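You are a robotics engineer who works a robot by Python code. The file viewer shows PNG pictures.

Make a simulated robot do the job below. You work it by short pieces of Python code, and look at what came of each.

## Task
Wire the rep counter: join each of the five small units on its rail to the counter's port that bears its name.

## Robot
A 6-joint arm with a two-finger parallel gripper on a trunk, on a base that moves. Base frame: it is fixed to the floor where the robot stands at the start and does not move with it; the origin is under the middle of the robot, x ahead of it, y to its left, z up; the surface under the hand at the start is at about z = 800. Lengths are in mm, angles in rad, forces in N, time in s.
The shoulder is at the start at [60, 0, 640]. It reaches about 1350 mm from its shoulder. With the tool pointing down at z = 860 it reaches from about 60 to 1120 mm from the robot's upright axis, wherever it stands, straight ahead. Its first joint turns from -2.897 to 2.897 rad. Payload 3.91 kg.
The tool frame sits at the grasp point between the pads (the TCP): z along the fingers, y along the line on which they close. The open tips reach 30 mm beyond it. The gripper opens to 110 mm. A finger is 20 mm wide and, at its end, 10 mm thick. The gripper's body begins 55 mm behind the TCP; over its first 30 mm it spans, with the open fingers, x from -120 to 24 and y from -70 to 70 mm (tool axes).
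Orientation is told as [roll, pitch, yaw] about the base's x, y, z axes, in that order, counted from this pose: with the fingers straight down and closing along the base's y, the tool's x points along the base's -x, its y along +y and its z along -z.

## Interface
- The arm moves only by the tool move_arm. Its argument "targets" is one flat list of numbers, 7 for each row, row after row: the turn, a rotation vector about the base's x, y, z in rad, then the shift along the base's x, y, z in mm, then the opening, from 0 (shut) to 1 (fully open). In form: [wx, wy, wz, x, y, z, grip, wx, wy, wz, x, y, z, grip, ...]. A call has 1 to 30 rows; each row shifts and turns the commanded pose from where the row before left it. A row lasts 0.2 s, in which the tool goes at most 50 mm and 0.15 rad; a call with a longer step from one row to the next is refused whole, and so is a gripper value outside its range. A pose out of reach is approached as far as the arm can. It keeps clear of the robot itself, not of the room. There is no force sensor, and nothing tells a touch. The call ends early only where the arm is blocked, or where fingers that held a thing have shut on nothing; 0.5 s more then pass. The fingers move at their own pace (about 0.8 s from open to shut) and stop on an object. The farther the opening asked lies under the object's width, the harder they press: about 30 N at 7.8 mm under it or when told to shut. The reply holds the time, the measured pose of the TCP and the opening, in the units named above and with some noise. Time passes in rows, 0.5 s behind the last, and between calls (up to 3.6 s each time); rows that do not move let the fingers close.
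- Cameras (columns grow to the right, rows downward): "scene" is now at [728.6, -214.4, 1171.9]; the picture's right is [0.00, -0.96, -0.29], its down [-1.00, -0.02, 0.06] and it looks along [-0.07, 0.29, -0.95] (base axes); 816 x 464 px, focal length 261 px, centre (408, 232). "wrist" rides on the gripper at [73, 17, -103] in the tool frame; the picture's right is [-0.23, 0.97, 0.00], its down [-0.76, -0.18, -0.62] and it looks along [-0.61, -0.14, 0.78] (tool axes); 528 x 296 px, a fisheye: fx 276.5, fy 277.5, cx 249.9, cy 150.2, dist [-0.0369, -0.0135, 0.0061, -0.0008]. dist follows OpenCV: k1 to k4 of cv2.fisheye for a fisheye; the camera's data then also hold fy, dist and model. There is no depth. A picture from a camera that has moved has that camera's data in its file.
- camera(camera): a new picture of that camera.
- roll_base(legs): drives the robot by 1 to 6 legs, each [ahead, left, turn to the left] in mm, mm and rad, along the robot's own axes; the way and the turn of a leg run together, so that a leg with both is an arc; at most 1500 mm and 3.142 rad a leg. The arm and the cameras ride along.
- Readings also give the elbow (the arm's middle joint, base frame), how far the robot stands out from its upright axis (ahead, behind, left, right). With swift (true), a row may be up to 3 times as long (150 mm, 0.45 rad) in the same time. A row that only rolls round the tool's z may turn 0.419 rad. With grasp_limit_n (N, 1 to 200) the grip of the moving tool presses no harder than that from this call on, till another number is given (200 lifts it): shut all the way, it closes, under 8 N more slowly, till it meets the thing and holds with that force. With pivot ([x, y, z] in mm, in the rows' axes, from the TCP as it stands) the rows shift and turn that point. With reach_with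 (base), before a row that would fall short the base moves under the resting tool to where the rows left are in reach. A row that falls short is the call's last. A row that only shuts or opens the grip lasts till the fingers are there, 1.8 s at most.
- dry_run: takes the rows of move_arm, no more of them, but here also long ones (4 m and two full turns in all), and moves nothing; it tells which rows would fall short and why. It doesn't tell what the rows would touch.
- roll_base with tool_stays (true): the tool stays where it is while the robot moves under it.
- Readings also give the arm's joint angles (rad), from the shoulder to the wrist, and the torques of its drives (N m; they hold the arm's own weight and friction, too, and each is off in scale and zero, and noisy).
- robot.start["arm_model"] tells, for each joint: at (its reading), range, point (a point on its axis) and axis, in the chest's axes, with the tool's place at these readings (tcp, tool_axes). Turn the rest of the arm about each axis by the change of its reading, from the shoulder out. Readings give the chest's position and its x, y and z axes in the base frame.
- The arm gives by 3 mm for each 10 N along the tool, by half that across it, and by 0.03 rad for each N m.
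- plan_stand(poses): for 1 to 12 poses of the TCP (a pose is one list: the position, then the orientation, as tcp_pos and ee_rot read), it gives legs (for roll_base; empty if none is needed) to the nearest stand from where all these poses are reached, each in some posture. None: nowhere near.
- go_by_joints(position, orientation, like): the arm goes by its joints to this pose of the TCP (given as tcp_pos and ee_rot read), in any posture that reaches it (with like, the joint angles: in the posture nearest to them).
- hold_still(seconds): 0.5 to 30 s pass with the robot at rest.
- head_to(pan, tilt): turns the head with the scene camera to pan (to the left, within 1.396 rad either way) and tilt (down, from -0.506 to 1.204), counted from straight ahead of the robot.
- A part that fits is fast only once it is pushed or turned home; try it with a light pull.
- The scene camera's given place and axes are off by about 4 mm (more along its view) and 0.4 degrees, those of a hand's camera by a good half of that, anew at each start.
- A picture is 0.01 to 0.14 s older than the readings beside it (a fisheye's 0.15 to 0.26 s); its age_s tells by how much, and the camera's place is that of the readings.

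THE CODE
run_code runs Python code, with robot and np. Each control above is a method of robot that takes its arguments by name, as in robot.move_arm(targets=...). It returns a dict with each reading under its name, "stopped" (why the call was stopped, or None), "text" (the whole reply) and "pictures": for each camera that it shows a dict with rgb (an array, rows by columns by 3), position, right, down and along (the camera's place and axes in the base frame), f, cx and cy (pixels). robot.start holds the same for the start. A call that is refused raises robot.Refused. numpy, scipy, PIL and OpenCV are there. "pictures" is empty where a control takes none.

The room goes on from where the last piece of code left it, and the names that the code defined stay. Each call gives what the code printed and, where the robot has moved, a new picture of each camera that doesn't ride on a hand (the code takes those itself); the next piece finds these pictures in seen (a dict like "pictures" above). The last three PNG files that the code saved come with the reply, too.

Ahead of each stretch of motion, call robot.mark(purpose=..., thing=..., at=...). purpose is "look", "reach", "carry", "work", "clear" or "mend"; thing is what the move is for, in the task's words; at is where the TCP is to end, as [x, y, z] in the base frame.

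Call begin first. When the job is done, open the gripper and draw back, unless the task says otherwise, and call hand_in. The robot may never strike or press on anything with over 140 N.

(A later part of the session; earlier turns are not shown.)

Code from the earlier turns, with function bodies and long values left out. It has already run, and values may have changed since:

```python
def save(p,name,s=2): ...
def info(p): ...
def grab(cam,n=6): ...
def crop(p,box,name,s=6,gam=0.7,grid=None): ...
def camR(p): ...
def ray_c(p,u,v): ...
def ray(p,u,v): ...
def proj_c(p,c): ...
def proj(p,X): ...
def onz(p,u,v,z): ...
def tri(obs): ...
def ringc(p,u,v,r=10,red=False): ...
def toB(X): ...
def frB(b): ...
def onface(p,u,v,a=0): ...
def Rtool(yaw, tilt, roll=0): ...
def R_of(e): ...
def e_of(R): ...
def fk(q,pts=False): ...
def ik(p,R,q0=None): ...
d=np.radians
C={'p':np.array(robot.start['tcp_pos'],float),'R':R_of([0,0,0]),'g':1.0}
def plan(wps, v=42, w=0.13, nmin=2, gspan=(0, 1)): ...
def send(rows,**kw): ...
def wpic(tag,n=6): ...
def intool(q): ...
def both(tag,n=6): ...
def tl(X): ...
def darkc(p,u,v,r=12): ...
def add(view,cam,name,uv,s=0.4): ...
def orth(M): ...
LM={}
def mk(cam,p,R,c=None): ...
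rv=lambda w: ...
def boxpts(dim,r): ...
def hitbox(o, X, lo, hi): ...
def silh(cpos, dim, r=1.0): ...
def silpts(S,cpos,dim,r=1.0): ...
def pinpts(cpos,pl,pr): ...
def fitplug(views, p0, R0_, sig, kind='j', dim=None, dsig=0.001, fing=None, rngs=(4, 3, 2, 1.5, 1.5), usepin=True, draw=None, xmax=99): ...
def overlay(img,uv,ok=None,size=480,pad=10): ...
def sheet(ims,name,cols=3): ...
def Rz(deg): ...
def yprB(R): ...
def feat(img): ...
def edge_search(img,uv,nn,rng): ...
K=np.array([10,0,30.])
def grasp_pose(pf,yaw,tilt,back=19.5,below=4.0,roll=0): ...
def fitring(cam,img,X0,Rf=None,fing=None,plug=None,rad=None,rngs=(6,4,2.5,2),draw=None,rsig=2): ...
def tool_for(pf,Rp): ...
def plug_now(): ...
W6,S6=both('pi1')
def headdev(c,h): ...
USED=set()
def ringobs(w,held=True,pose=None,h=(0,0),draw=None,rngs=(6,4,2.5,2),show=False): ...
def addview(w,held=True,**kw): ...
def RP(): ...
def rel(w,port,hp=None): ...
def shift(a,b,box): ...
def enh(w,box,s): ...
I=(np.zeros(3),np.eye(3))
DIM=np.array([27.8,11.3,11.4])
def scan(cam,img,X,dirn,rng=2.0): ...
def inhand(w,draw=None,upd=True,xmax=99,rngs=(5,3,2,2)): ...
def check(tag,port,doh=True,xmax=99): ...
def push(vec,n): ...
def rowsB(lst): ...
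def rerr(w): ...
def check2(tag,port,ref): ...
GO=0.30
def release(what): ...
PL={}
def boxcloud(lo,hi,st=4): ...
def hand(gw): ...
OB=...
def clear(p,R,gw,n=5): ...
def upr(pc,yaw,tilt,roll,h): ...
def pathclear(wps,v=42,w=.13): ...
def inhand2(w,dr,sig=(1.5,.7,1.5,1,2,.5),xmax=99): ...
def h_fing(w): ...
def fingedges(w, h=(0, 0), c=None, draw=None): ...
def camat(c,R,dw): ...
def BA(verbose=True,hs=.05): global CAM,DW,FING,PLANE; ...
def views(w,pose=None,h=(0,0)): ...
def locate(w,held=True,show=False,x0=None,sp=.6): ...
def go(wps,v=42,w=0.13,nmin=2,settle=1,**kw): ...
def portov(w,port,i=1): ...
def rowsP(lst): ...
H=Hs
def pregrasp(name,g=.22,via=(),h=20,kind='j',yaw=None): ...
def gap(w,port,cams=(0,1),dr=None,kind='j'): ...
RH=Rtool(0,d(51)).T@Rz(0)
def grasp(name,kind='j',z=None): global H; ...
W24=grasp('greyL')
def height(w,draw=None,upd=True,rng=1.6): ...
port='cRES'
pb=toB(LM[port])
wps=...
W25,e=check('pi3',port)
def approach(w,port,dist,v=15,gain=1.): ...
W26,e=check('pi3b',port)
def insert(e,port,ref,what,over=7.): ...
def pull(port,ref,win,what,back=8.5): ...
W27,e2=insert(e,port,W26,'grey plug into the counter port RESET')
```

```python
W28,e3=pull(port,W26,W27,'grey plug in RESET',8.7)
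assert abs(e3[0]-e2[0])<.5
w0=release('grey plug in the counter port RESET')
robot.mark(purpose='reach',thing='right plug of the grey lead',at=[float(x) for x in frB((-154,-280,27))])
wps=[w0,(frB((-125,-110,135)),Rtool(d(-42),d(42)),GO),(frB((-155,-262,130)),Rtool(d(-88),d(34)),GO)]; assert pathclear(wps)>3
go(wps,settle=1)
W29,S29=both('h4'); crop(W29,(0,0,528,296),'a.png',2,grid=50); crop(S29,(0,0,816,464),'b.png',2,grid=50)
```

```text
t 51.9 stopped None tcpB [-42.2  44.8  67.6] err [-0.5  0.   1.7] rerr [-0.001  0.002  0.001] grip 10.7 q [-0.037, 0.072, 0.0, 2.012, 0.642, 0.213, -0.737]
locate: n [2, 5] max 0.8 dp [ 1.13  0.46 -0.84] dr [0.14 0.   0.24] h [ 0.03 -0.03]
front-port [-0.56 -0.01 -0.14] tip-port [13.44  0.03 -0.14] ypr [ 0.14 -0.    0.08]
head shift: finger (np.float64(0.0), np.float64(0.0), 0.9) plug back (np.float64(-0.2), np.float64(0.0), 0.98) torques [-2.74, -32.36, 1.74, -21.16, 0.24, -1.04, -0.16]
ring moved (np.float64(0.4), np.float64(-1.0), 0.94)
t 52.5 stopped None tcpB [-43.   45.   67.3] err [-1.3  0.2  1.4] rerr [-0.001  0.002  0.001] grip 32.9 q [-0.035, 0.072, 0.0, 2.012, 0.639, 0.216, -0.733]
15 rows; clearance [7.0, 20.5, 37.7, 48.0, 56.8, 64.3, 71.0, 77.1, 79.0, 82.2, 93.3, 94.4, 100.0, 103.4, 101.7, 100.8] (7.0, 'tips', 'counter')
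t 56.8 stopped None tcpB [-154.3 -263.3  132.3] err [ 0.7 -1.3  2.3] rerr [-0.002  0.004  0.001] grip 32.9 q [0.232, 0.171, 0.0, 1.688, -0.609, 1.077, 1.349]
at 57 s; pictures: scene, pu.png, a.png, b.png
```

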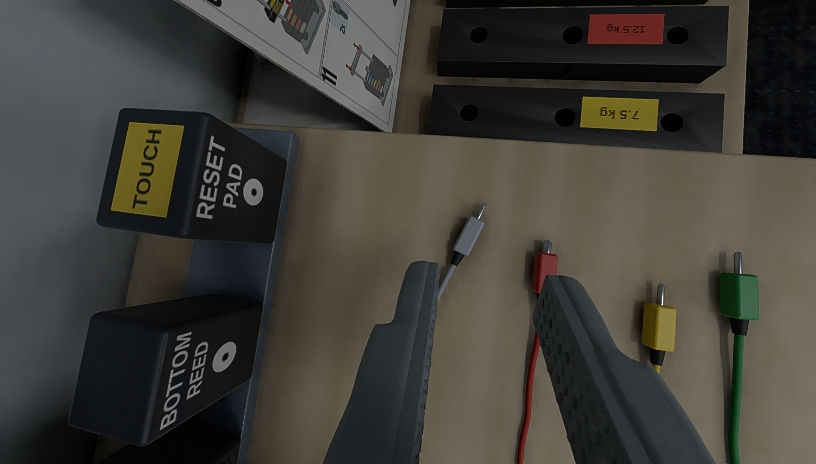

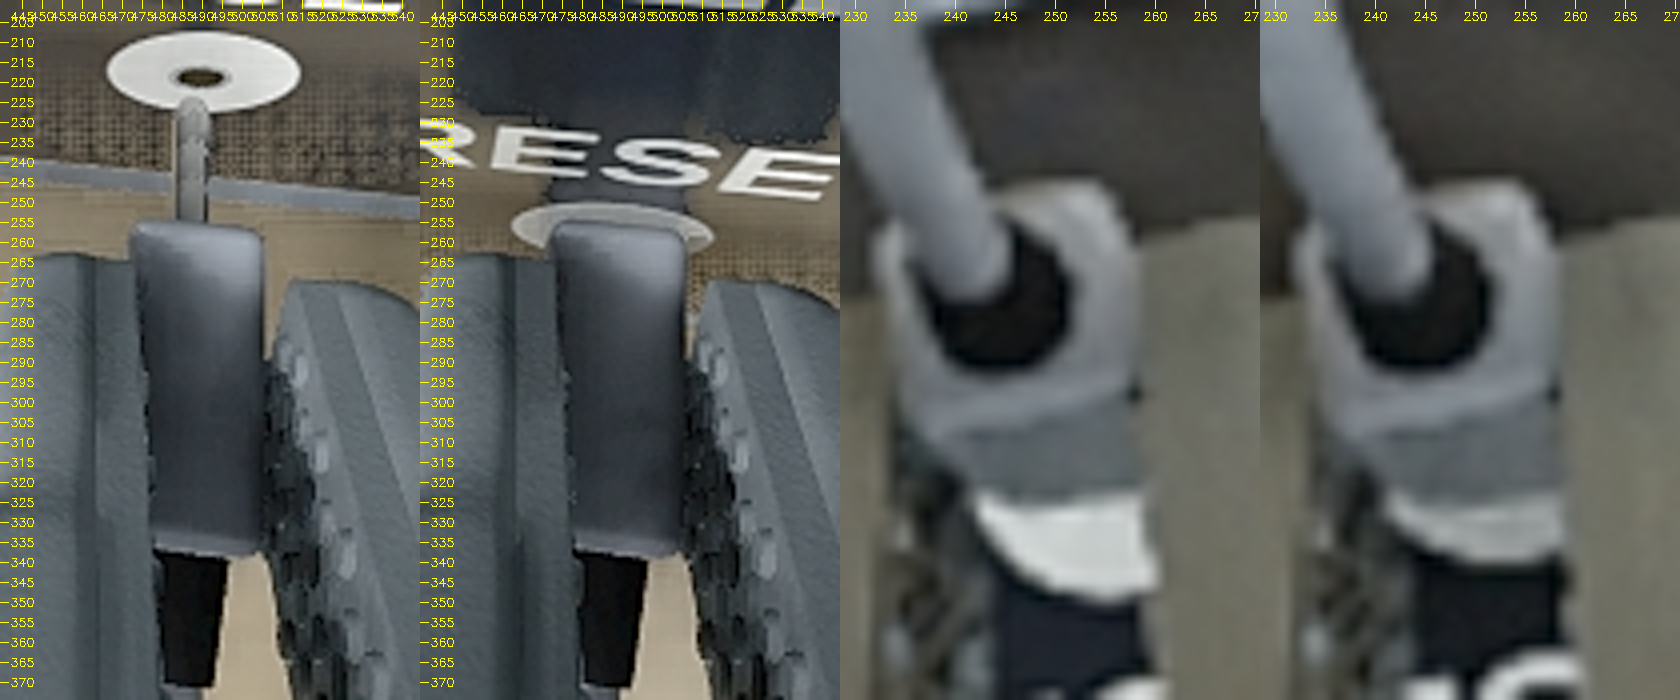

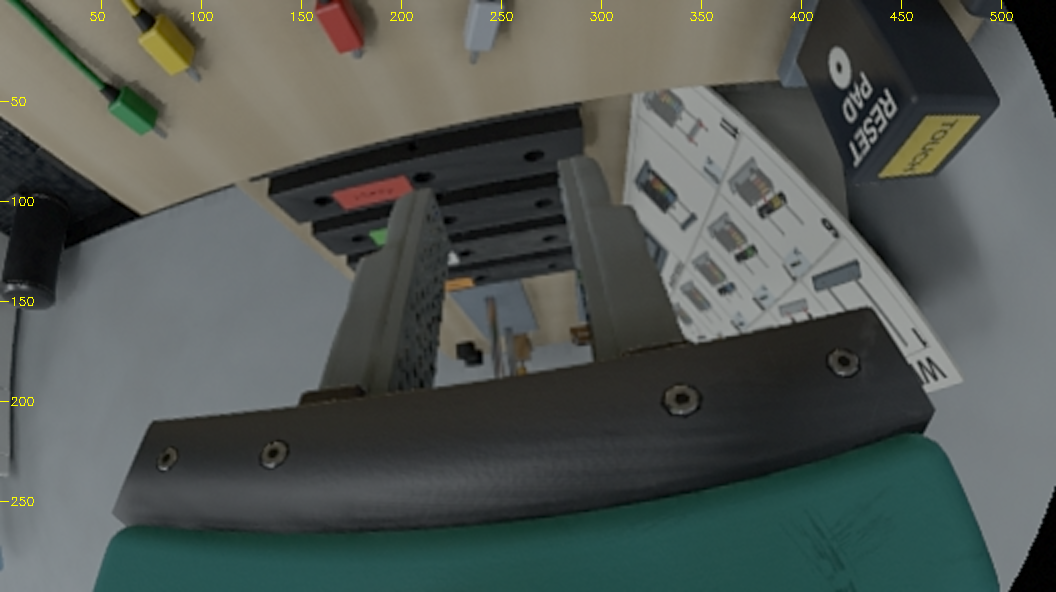

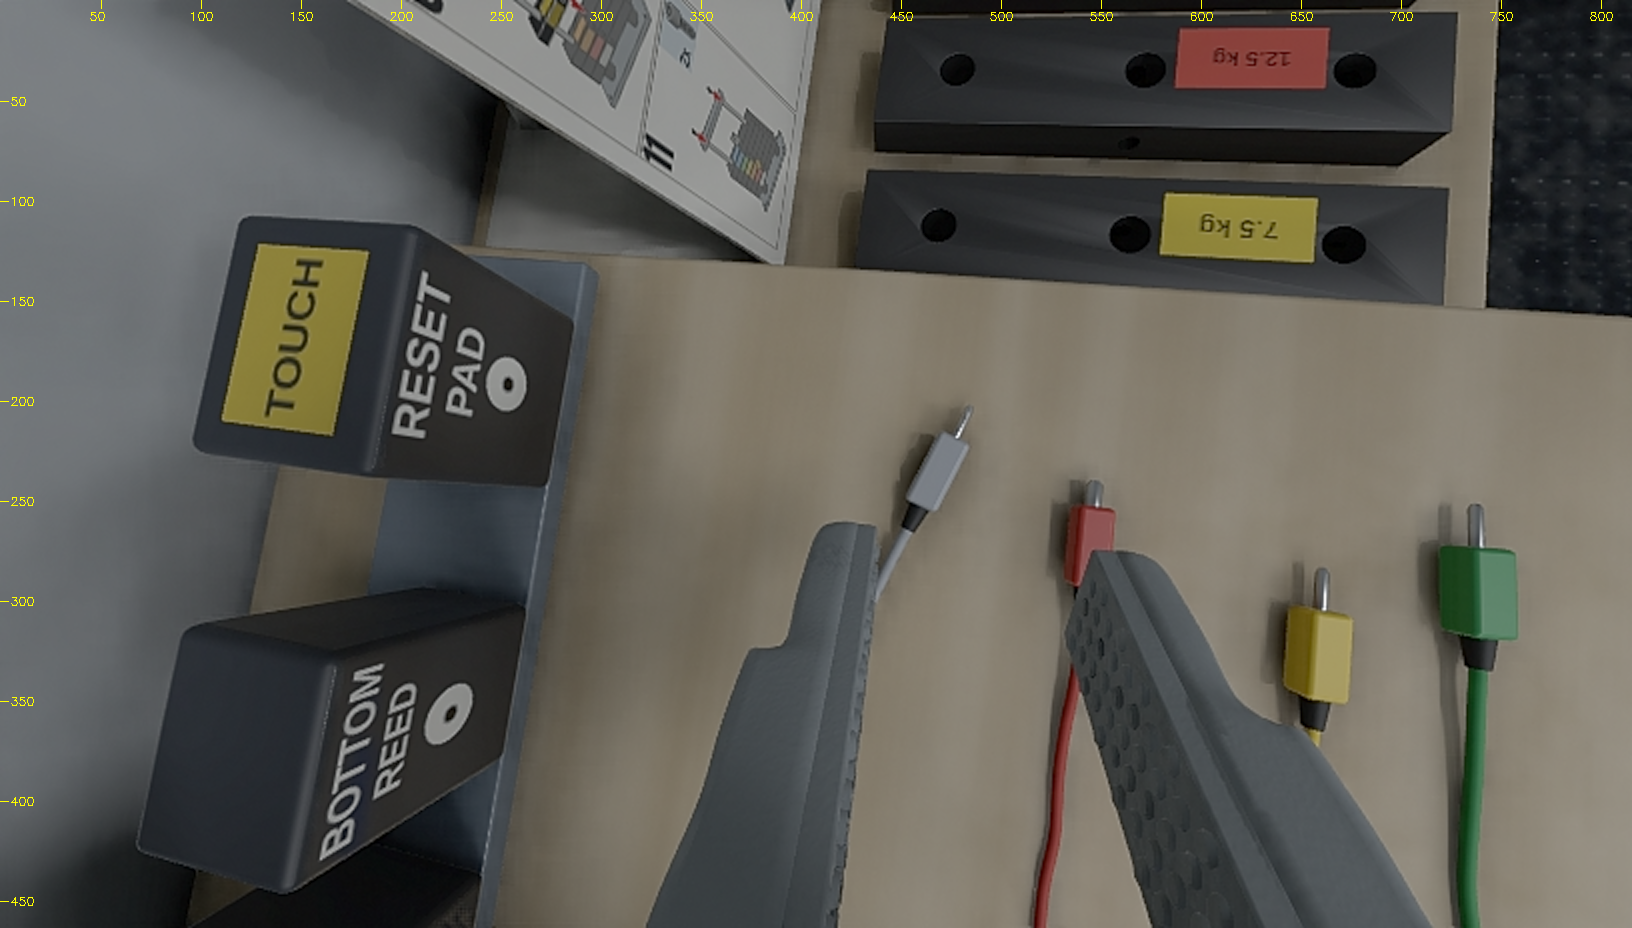

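```python
def findplug(w,name,a,b,kind='j',dr=None):
    vs=views(w); cs=vs[0][0]; A=toB(onz(cs,*a,804.3));B=toB(onz(cs,*b,804.3)); yw=np.degrees(np.arctan2(*(A-B)[1::-1]))
    p,R,dm,inf=fitplug(vs,frB(A),Rz(yw),[3,3,.7,.5,.5,6],kind,dsig=.2,fing=(w['Cp'],w['CR'],w['read']['grip_width']),draw=dr); PL[name]=(p,R); print(name,toB(p),yprB(R),inf)
dr=[]
findplug(W29,'greyR',(477,219),(459.5,253),dr=dr); findplug(W29,'redR',(546,253),(542,293),'r',dr); findplug(W29,'yellowR',(660,304),(658,350),dr=dr); findplug(W29,'greenR',(738,273),(739,318),dr=dr)
yw=yprB(PL['greyR'][1])[0]+5
W30=pregrasp('greyR',g=.26,yaw=yw); print(W30['read']['stands out'])
```

```text
greyR [-157.953 -317.928    3.523] [-109.493   -0.018    0.423] {'n': [110, 85], 'rms': 0.31, 'x': array([-0.02,  0.23, -0.78,  0.42, -0.02,  0.25, -0.15,  0.19, -0.02])}
redR [-208.281 -299.343    3.286] [-91.241   0.043   0.178] {'n': [85, 72], 'rms': 0.36, 'x': array([-0.1 , -0.29, -1.01,  0.18,  0.04, -1.42, -0.1 ,  0.17,  0.06])}
yellowR [-280.557 -275.239    3.858] [-89.124  -0.005   0.091] {'n': [125, 105], 'rms': 0.34, 'x': array([-0.55,  0.15, -0.44,  0.09, -0.01, -0.73, -0.06,  0.27,  0.15])}
greenR [-323.853 -302.285    3.094] [-85.861  -0.071   0.044] {'n': [133, 106], 'rms': 0.28, 'x': array([-0.25, -0.96, -1.21,  0.04, -0.07,  0.27, -0.1 , -0.05, -0.07])}
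5 rows; clearance [100.8, 90.4, 69.8, 49.5, 29.5, 21.6] (21.6, 'tips', 'table')
t 58.3 stopped None tcpB [-150.2 -282.3   47.7] err [-1.4  0.3  0.7] rerr [-0.003 -0.004  0.005] grip 30.1 q [0.18, 0.29, 0.0, 1.765, -0.988, 1.18, 1.901]
greyR [-157.629 -319.43     3.752] [-110.364    0.117    0.807] {'n': [120, 87], 'rms': 0.42, 'x': array([ 1.31,  0.81,  0.23,  0.81,  0.11, -0.87, -0.09,  0.37,  0.02])}
[836.0, 305.0, 305.0, 319.0]
at 58 s; pictures: scene, a.png, b.png
```

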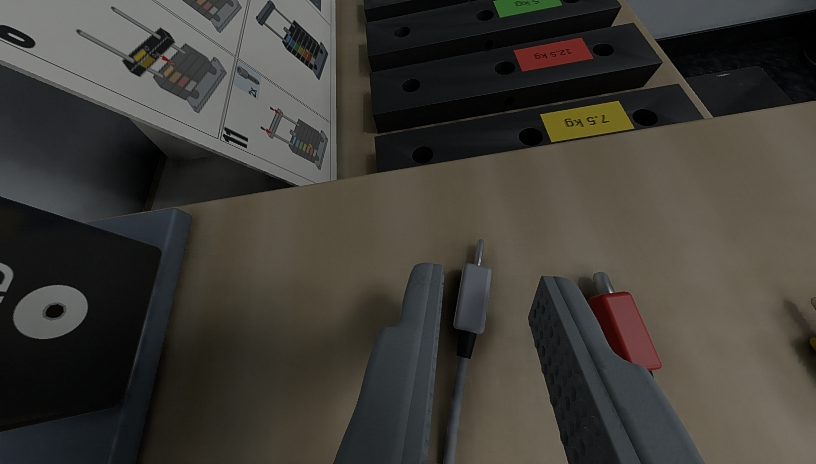

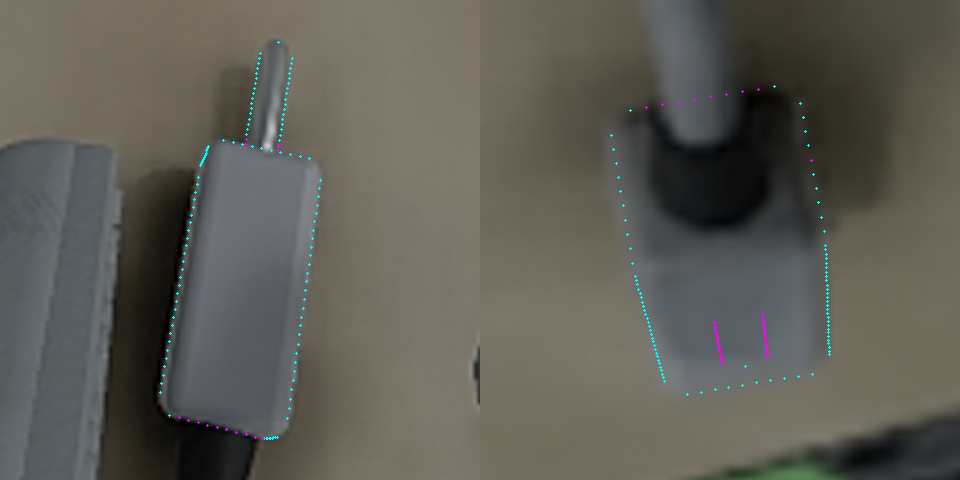

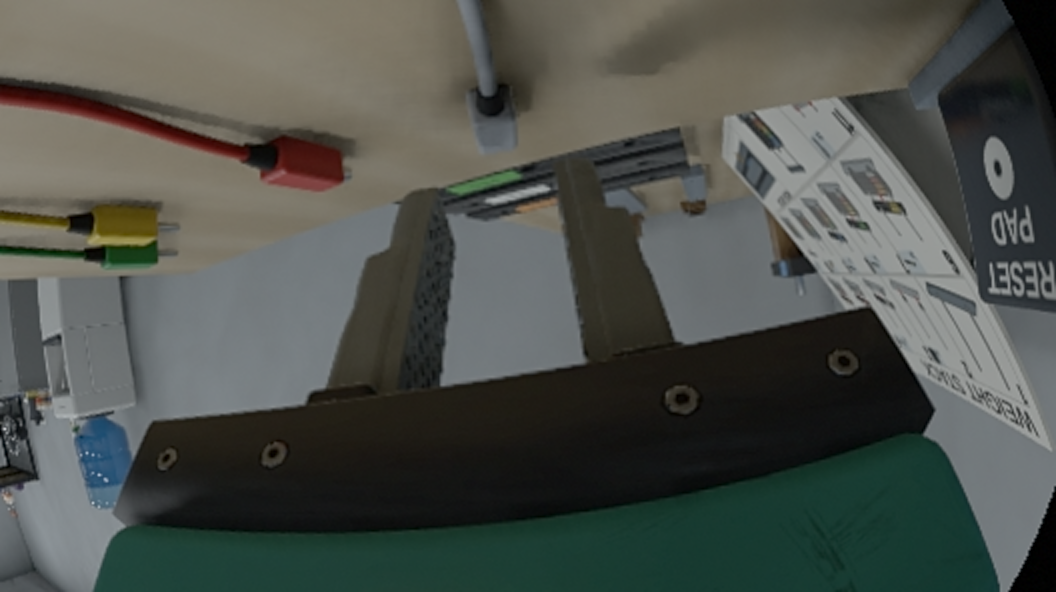

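```python
OB['card']=([-85,-700,-80],[90,-395,400])
PL['greyR']=(PL['greyR'][0]-PL['greyR'][1][:,0]*.8,Rz(-109.5))
W31=grasp('greyR'); assert 10<W31['read']['grip_width']<11.6
port='uRES'; pb=toB(LM[port])
robot.mark(purpose='carry',thing='grey plug to the RESET PAD unit',at=[float(x) for x in tool_for(LM[port],RP())[0]])
wps=[(*tool_for(frB((-152,-318,32)),Rz(-100)),0),(*tool_for(frB((-95,-316,48)),Rz(-35)),0),(*tool_for(LM[port]+RP()@[-42,0,0],RP()),0)]
assert pathclear(wps)>0
go(wps,settle=3)
W32,e=check('pi4',port)
```

```text
t 60.2 stopped None tcpB [-145.2 -284.2   28.9] err [-0.1  0.1  2.2] rerr [ 0.     0.001 -0.003] grip 11.2 q [0.18, 0.333, 0.0, 1.74, -0.965, 1.237, 1.963]
inhand [-5.85 -0.59 43.38] back/side/below [20.37 -0.59  3.9 ] {'n': [60], 'rms': 0.4, 'x': array([ 0.67, -0.58, -0.  , -0.  , -0.  , -0.03, -0.07,  0.13, -0.01])}
height: front (0.55, 0.68) (0.55, 0.65) back (0.3, 0.85) relief (0.7, 0.76) dz 0.53
inhand [-6.14 -0.5  42.9 ] back/side/below [20.18 -0.5   4.42] {'n': [59], 'rms': 0.41, 'x': array([-0.19,  0.09, -0.  , -0.  ,  0.  , -0.03,  0.  ,  0.09, -0.  ])}
16 rows; clearance [1.4, 14.5, 29.7, 33.5, 36.6, 39.2, 41.2, 42.7, 43.8, 44.5, 44.8, 44.8, 44.5, 43.7, 42.5, 39.8, 31.5] (1.4, 'tips', 'table')
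t 64.4 stopped None tcpB [ -85.3 -315.6   65.9] err [-2.7 -1.   0.5] rerr [ 0.001 -0.003  0.001] grip 11.2 q [0.504, 0.251, 0.0, 1.785, 1.051, 0.621, -1.443]
locate: n [3, 2] max 0.9 dp [-0.61 -0.91  0.03] dr [0.31 0.01 0.03] h [0.01 0.  ]
height: front (-0.35, 0.85) (-0.35, 0.83) back (-0.5, 0.95) relief (-0.2, 0.91) dz -0.35
inhand [-5.73 -0.4  42.96] back/side/below [19.97 -0.4   4.07] {'n': [61], 'rms': 0.36, 'x': array([-0.21,  0.11, -0.  , -0.  , -0.  , -0.09, -0.17,  0.16, -0.08])}
front-port [-42.83  -0.72  -0.32] tip-port [-28.83  -0.72  -0.32] ypr [0.02 0.   0.18]
at 64 s; pictures: scene, a.png, b.png
```

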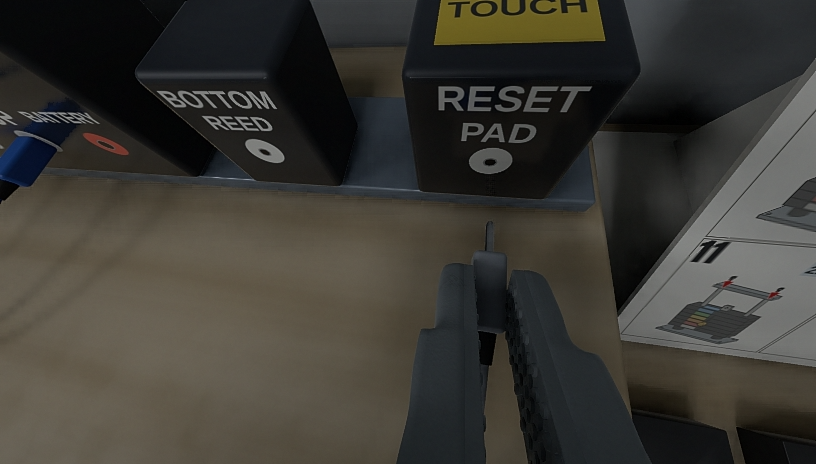

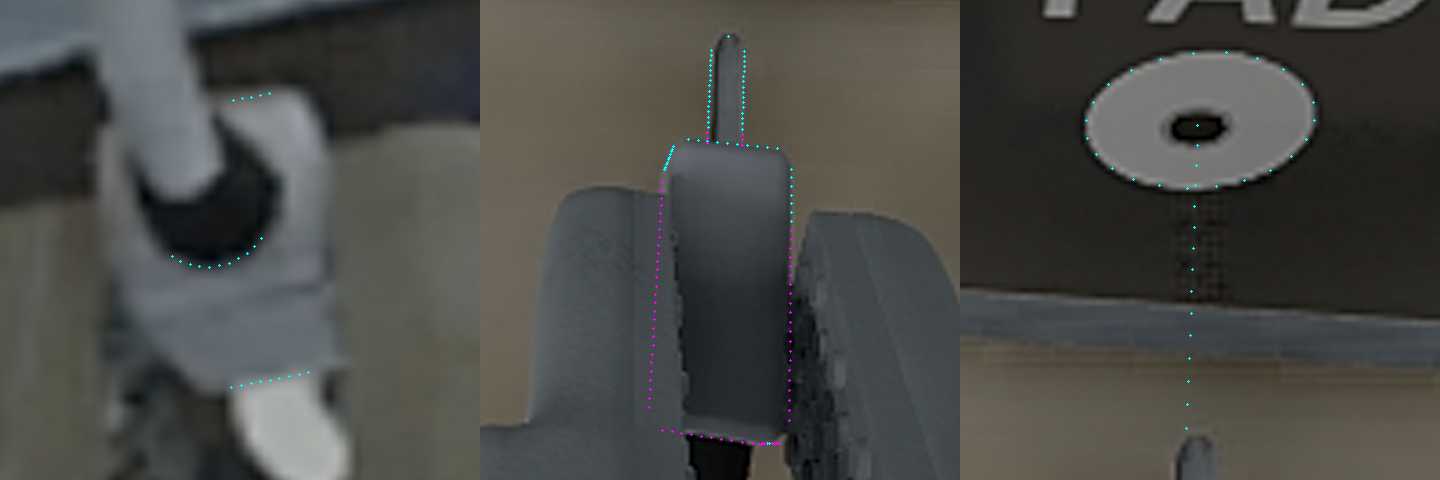

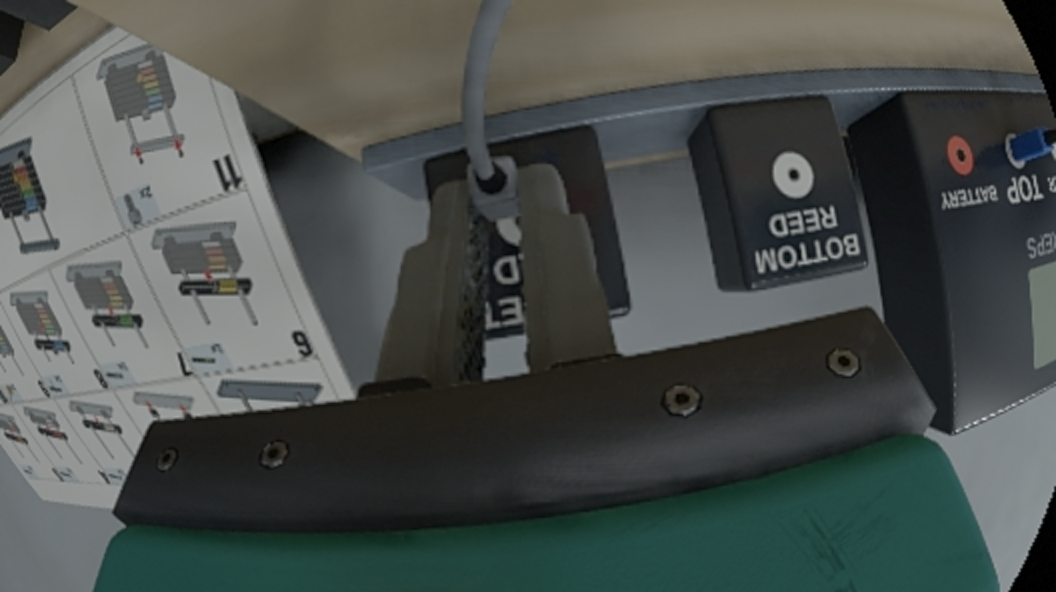

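```python
def fityaw(w,dr=None,hp=None):
    p,R,dm,inf=fitplug(views(w,I,w.get('h',(0,0)))[:1],H['p'] if hp is None else hp,RH,[1.5,1,1e-3,1e-3,1e-3,3],H['kind'],dsig=.1,fing=(*I,11),draw=dr,rngs=(4,3,2,2)); print(w['tag'],'yaw',inf['x'][5],((p-K)@RH).round(2),inf['rms']); return p,R,inf['x'][5]
dr=[]; fityaw(W25,dr,K+RH@[18.2,0,4.8]); fityaw(W6,dr,K+RH@[20,0,3.9]); fityaw(W31,dr); p,R,yw=fityaw(W32,dr); sheet(dr,'a.png',4)
```

```text
pi3 yaw 0.94 [18.3  -0.23  4.8 ] 0.28
pi1 yaw 0.19 [19.73  0.33  3.9 ] 0.33
g_greyR yaw -0.42 [20.33 -0.59  4.07] 0.4
pi4 yaw -1.14 [20.07 -0.42  4.07] 0.35
at 64 s; pictures: a.png
```

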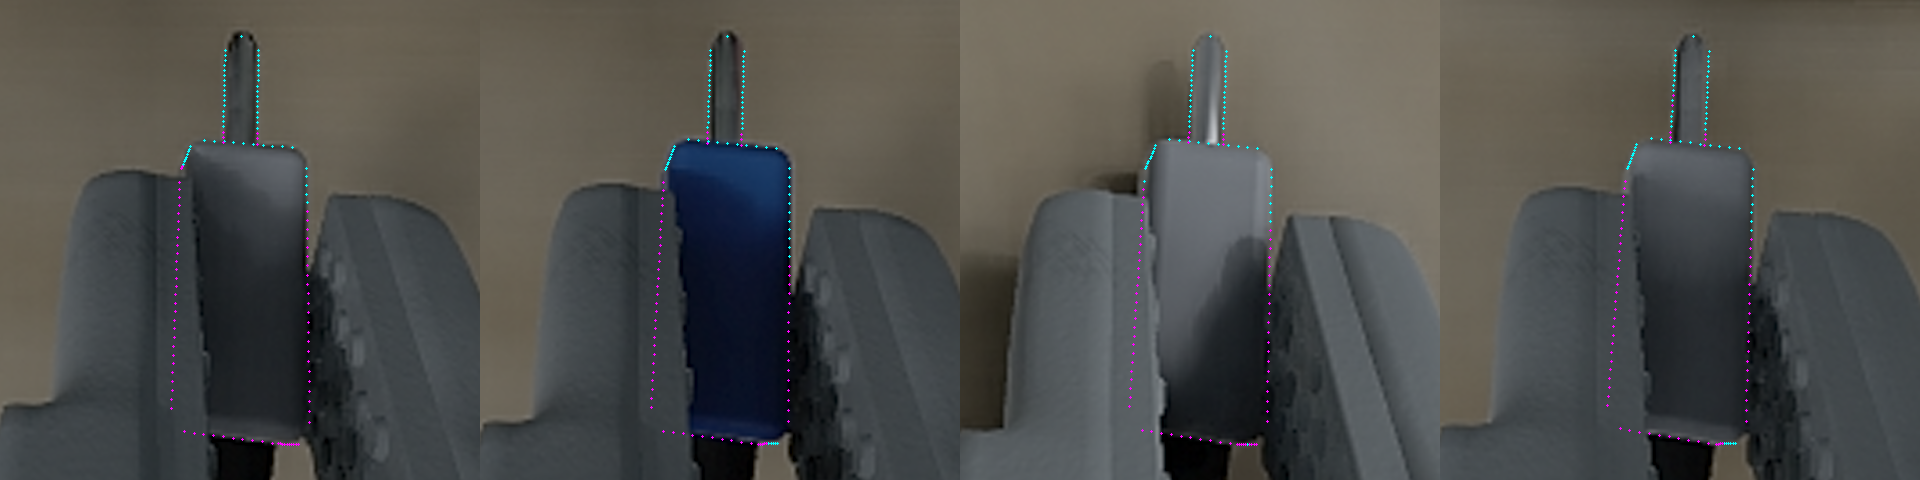

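```python
H['R']=RH@rv([0,0,d(-1.2)])
def approach(w,port,dist,v=15,gain=.8):
    P,R=w['pose']; off=gain*(P+R@H['p']-plug_now()[0])
    return go([(*tool_for(LM[port]+RP()@np.array([-dist,0,0])-off,RP()),C['g'])],v=v,settle=3)
approach(W32,port,17)
W33,e=check('pi4b',port)
```

```text
t 65.7 stopped None tcpB [ -57.6 -315.3   68.4] err [-0.7 -0.6  2.6] rerr [ 0.002 -0.003 -0.002] grip 11.2 q [0.483, 0.284, 0.0, 1.735, 1.028, 0.63, -1.415]
locate: n [3, 2] max 0.3 dp [-0.18 -0.47  1.02] dr [ 0.48 -0.07 -0.14] h [-0.    0.01]
height: front (0.1, 0.92) (0.1, 0.92) back (-0.1, 0.94) relief (0.2, 0.87) dz 0.08
inhand [-5.73 -0.33 42.83] back/side/below [19.88  0.09  4.15] {'n': [60], 'rms': 0.3, 'x': array([-0.1 ,  0.06, -0.  ,  0.  , -0.  ,  0.05, -0.28,  0.2 , -0.02])}
front-port [-16.77   0.32   1.1 ] tip-port [-2.77  0.3   1.11] ypr [-0.08 -0.04  0.28]
at 66 s; pictures: scene, a.png, b.png
```

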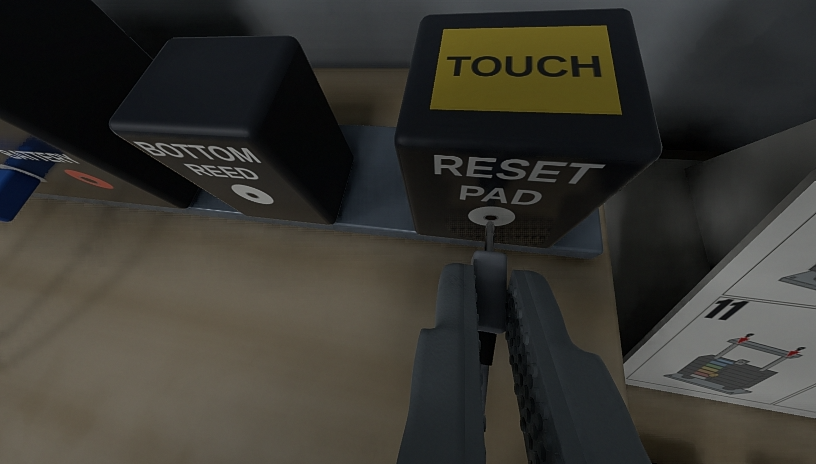

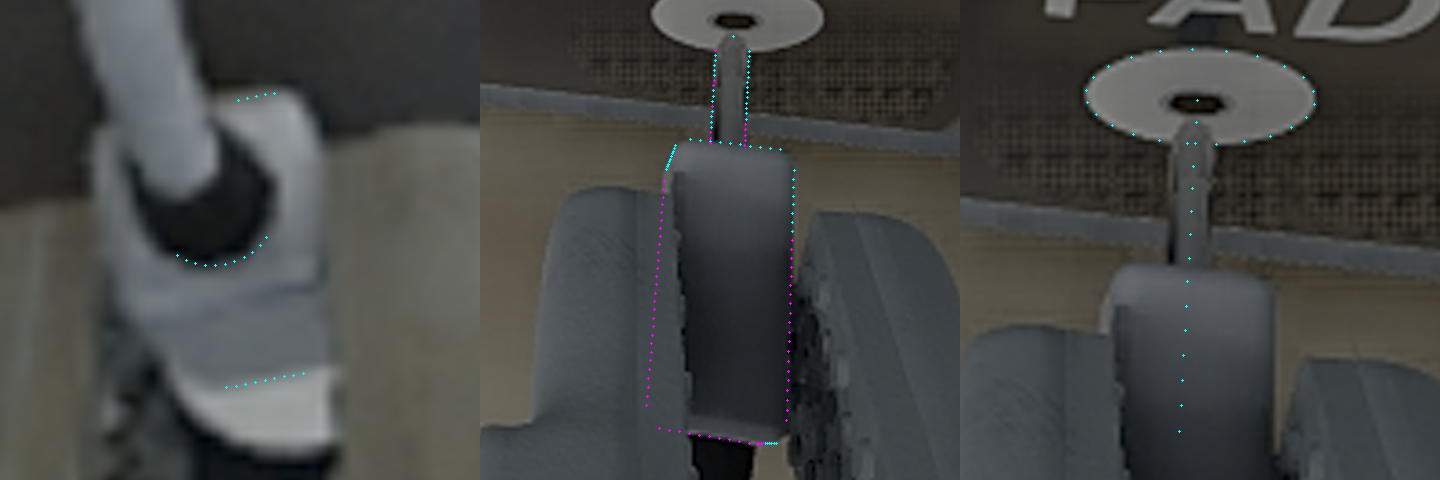

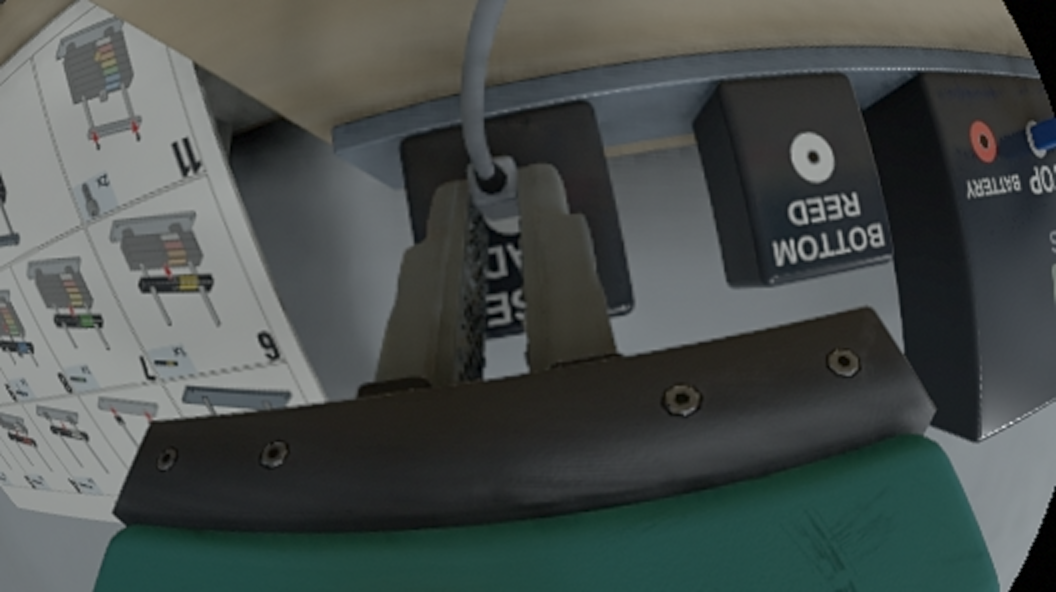

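```python
W34,e2=insert(e,port,W33,'grey plug into the RESET PAD unit',6.2); print(W33['read']['joint torques'])
```

```text
t 67.6 stopped None tcpB [ -40.5 -315.2   67.4] err [-6.6 -0.3  2.7] rerr [0.004 0.005 0.   ] grip 11.2 q [0.468, 0.309, 0.0, 1.7, 0.997, 0.627, -1.374]
locate: n [1, 2] max 0.1 dp [-6.76 -0.71  1.19] dr [ 0.58 -0.03 -0.2 ] h [-0.   -0.01]
front-port [-0.39 -0.22  0.16] tip-port [13.61 -0.25  0.16] ypr [-0.12 -0.02  0.33]
head shift: finger (np.float64(0.0), np.float64(0.0), 0.81) plug back (np.float64(0.2), np.float64(0.2), 0.98) torques [-12.54, -37.82, 2.79, -24.6, 1.83, -1.1, -0.04]
[-3.59, -44.01, 2.89, -21.73, 0.67, 0.08, -0.09]
at 68 s; pictures: scene, in.png
```

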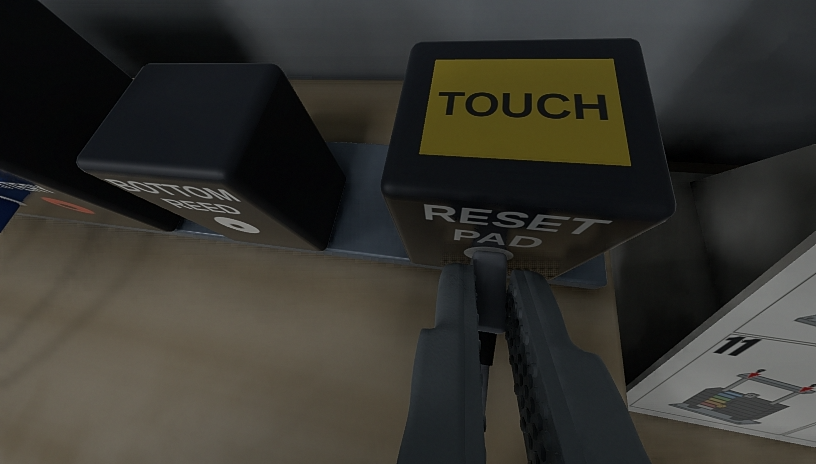

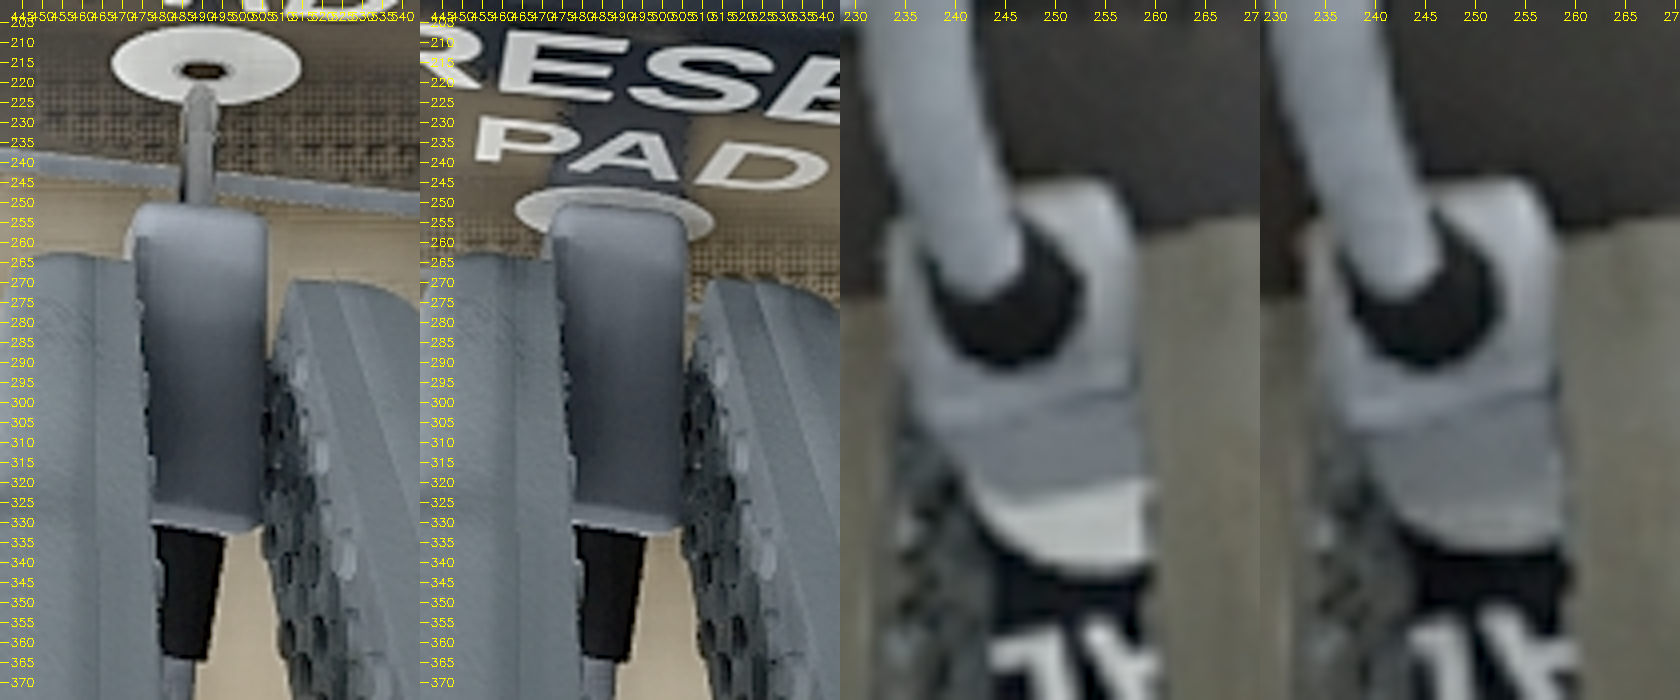

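```python
W35,e3=pull(port,W33,W34,'grey plug in RESET PAD',7.9)
assert abs(e3[0]-e2[0])<.5
w0=release('grey plug in the RESET PAD unit')
robot.mark(purpose='reach',thing='right plug of the red lead',at=[float(x) for x in frB((-208,-263,27))])
wps=[w0,(frB((-208,-245,135)),Rtool(d(-88),d(34)),GO)]; assert pathclear(wps)>3
go(wps,settle=1)
W36,S36=both('h5'); crop(W36,(0,0,528,296),'a.png',2,grid=50); crop(S36,(0,0,816,464),'b.png',2,grid=50)
```

```text
t 68.7 stopped None tcpB [ -40.9 -315.1   66.9] err [ 0.9 -0.1  2.2] rerr [ 0.001 -0.006 -0.004] grip 11.2 q [0.471, 0.304, 0.0, 1.709, 1.025, 0.621, -1.401]
locate: n [1, 2] max 0.1 dp [ 1.13 -0.63  1.1 ] dr [ 0.46 -0.03 -0.3 ] h [-0.   -0.01]
front-port [-0.4  -0.24  0.07] tip-port [13.6  -0.28  0.08] ypr [-0.17 -0.02  0.26]
head shift: finger (np.float64(-0.2), np.float64(0.0), 0.8) plug back (np.float64(0.2), np.float64(0.2), 0.98) torques [-2.87, -42.75, 1.88, -18.03, 0.25, 0.17, -0.13]
ring moved (np.float64(0.2), np.float64(-0.8), 0.91)
t 69.3 stopped None tcpB [ -43.3 -316.3   65.8] err [-1.5 -1.3  1.1] rerr [ 0.002  0.001 -0.006] grip 32.9 q [0.471, 0.305, 0.0, 1.709, 1.011, 0.623, -1.389]
15 rows; clearance [7.8, 18.3, 27.3, 45.0, 49.9, 55.1, 63.6, 74.3, 87.2, 100.3, 102.1, 103.4, 104.4, 105.2, 105.7, 105.8] (7.8, 'tips', 'uRES')
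t 72.9 stopped None tcpB [-208.9 -244.8  136.3] err [-0.9  0.2  1.3] rerr [-0.001 -0.001  0.006] grip 32.9 q [0.244, 0.075, 0.0, 1.796, -0.607, 1.056, 1.344]
at 73 s; pictures: scene, pu.png, a.png, b.png
```

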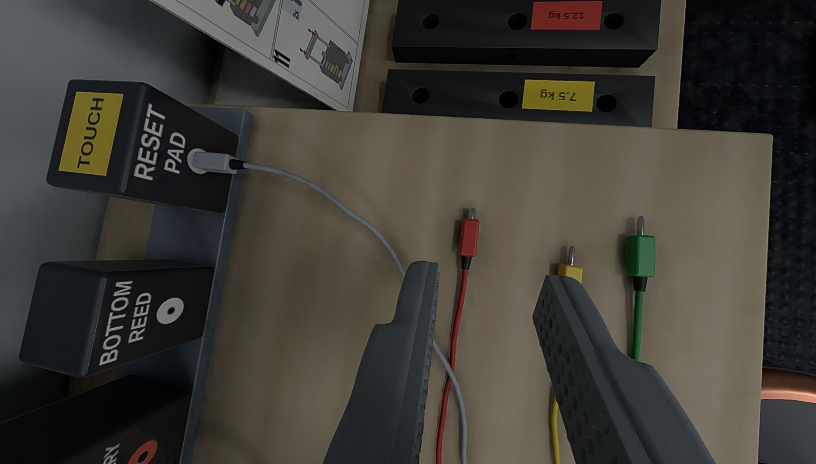

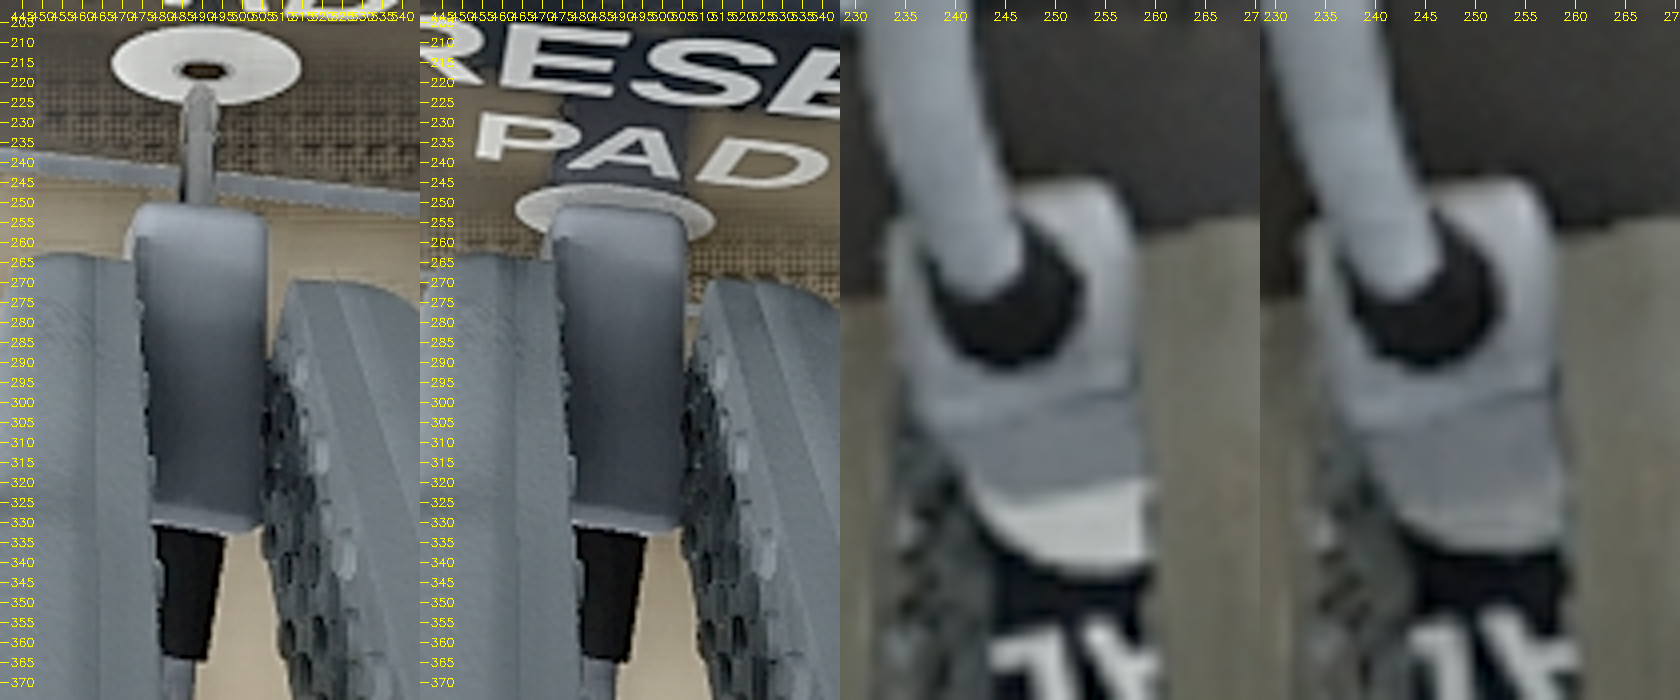

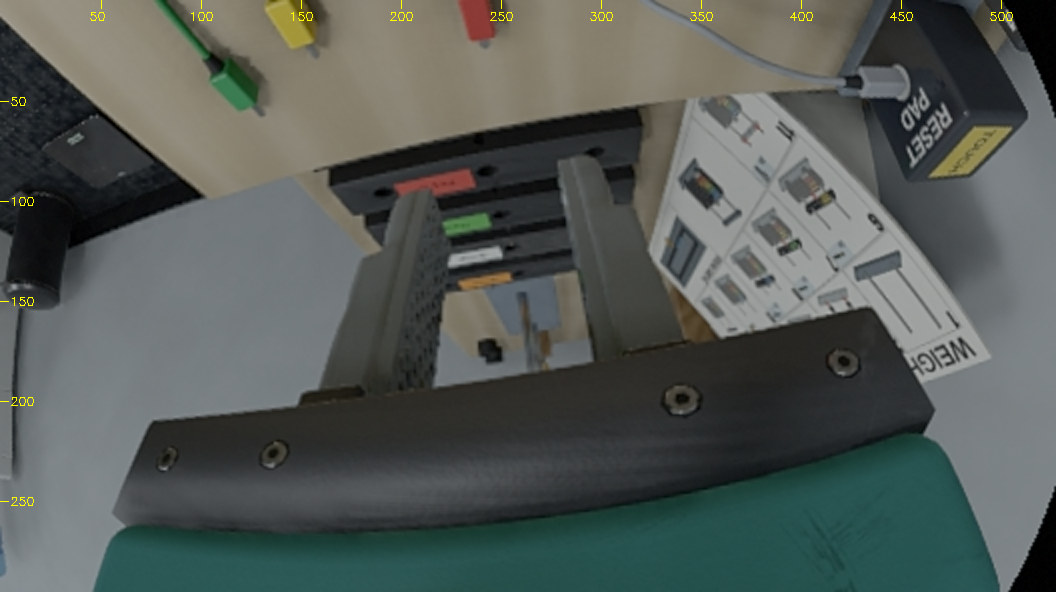

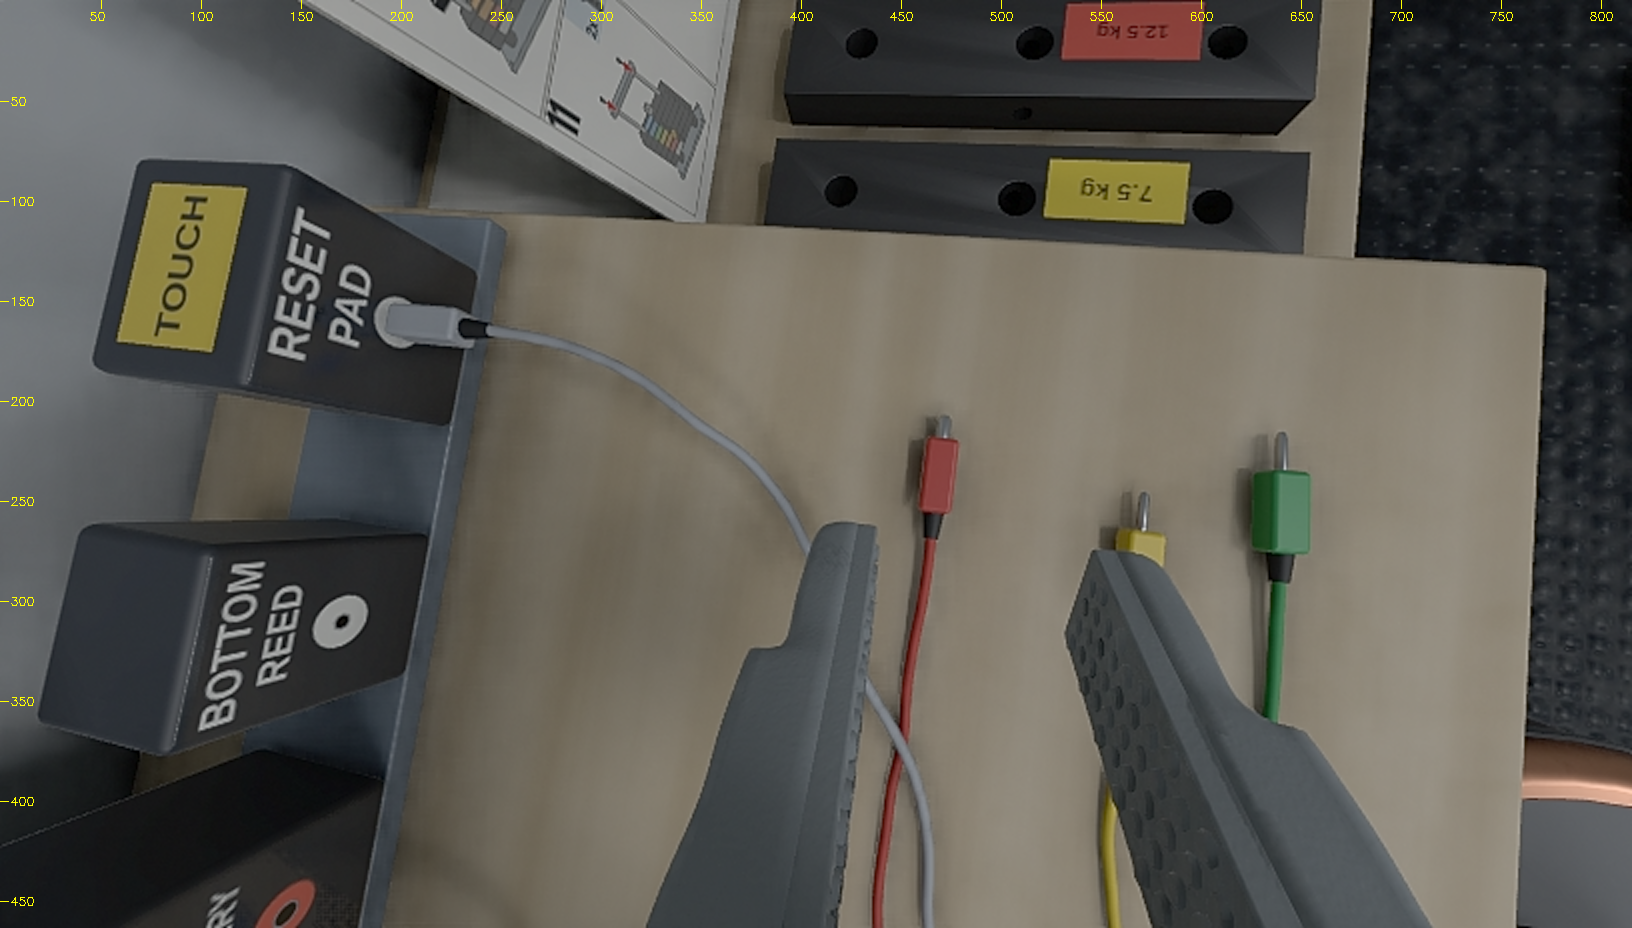

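```python
gap(W36,'uRES',(0,))
findplug(W36,'redR',(471,219),(467,256),'r')
def pregrasp(name,g=.26,via=(),h=20,kind='j',yaw=None):
    p,R=PL[name]; yw=yprB(R)[0] if yaw is None else yaw
    pg,Rg=grasp_pose(np.r_[p[:2],804.2],yw,51,below=3.9); wps=list(via)+[(pg+[0,0,h],Rg,g)]; assert pathclear(wps)>4
    go(wps,settle=2); w,s=both('pre_'+name); dr=[]
    p,R,dm,inf=fitplug(views(w),p,Rz(yprB(R)[0]),[4,4,2,.5,.5,6],kind,dsig=.2,fing=(C['p'],C['R'],g*110),draw=dr,rngs=(7,5,3,2,2)); print(name,toB(p),yprB(R),inf)
    w['ok']=np.linalg.norm(p-PL[name][0])<3.5 and inf['n'][0]>85 and inf['rms']<.55; PL[name]=(p,R)
    sheet(dr,'c.png'); crop(w,(0,0,528,296),'b.png',2); return w
W37=pregrasp('redR',kind='r'); assert W37['ok']
W38=grasp('redR','r'); print(W38['read']['grip_width'])
```

```text
uRES cam 0 ring n 52 front [-0.26  0.01 -0.  ] back -28.04 [82] 0.2
redR [-207.433 -300.84     3.475] [-89.663   0.01    0.082] {'n': [105, 58], 'rms': 0.33, 'x': array([-0.23, -0.19, -0.83,  0.08,  0.01, -0.44, -0.03,  0.12, -0.03])}
4 rows; clearance [105.8, 91.1, 61.9, 33.1, 21.6] (21.6, 'tips', 'table')
t 74.5 stopped None tcpB [-209.8 -264.6   49. ] err [-2.1 -0.3  2. ] rerr [ 0.002 -0.003  0.006] grip 29.9 q [0.204, 0.133, 0.0, 1.974, -1.077, 0.939, 1.801]
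redR [-206.474 -301.521    3.493] [-89.802  -0.085  -0.218] {'n': [101, 77], 'rms': 0.37, 'x': array([ 0.69,  0.96,  0.02, -0.22, -0.09, -0.14, -0.19, -0.19, -0.1 ])}
t 76.4 stopped None tcpB [-207.8 -266.3   29. ] err [-1.2 -1.3  2.4] rerr [ 0.003  0.001 -0.001] grip 10.7 q [0.206, 0.155, 0.0, 1.988, -1.098, 0.93, 1.841]
inhand [-4.41 -0.02 41.6 ] back/side/below [18.09 -0.02  3.9 ] {'n': [41], 'rms': 0.23, 'x': array([-1.61, -0.02, -0.  ,  0.  , -0.  ,  0.01, -0.17,  0.03, -0.03])}
height: front (1.6, 0.88) (1.7, 0.94) back (0.4, 0.86) relief (0.9, 0.82) dz 1.12
inhand [-5.1   0.15 40.66] back/side/below [17.79  0.15  5.02] {'n': [42], 'rms': 0.28, 'x': array([-0.3 ,  0.17, -0.  ,  0.  , -0.  ,  0.01, -0.39, -0.08, -0.06])}
10.7
at 76 s; pictures: scene, c.png, a.png, b.png
```

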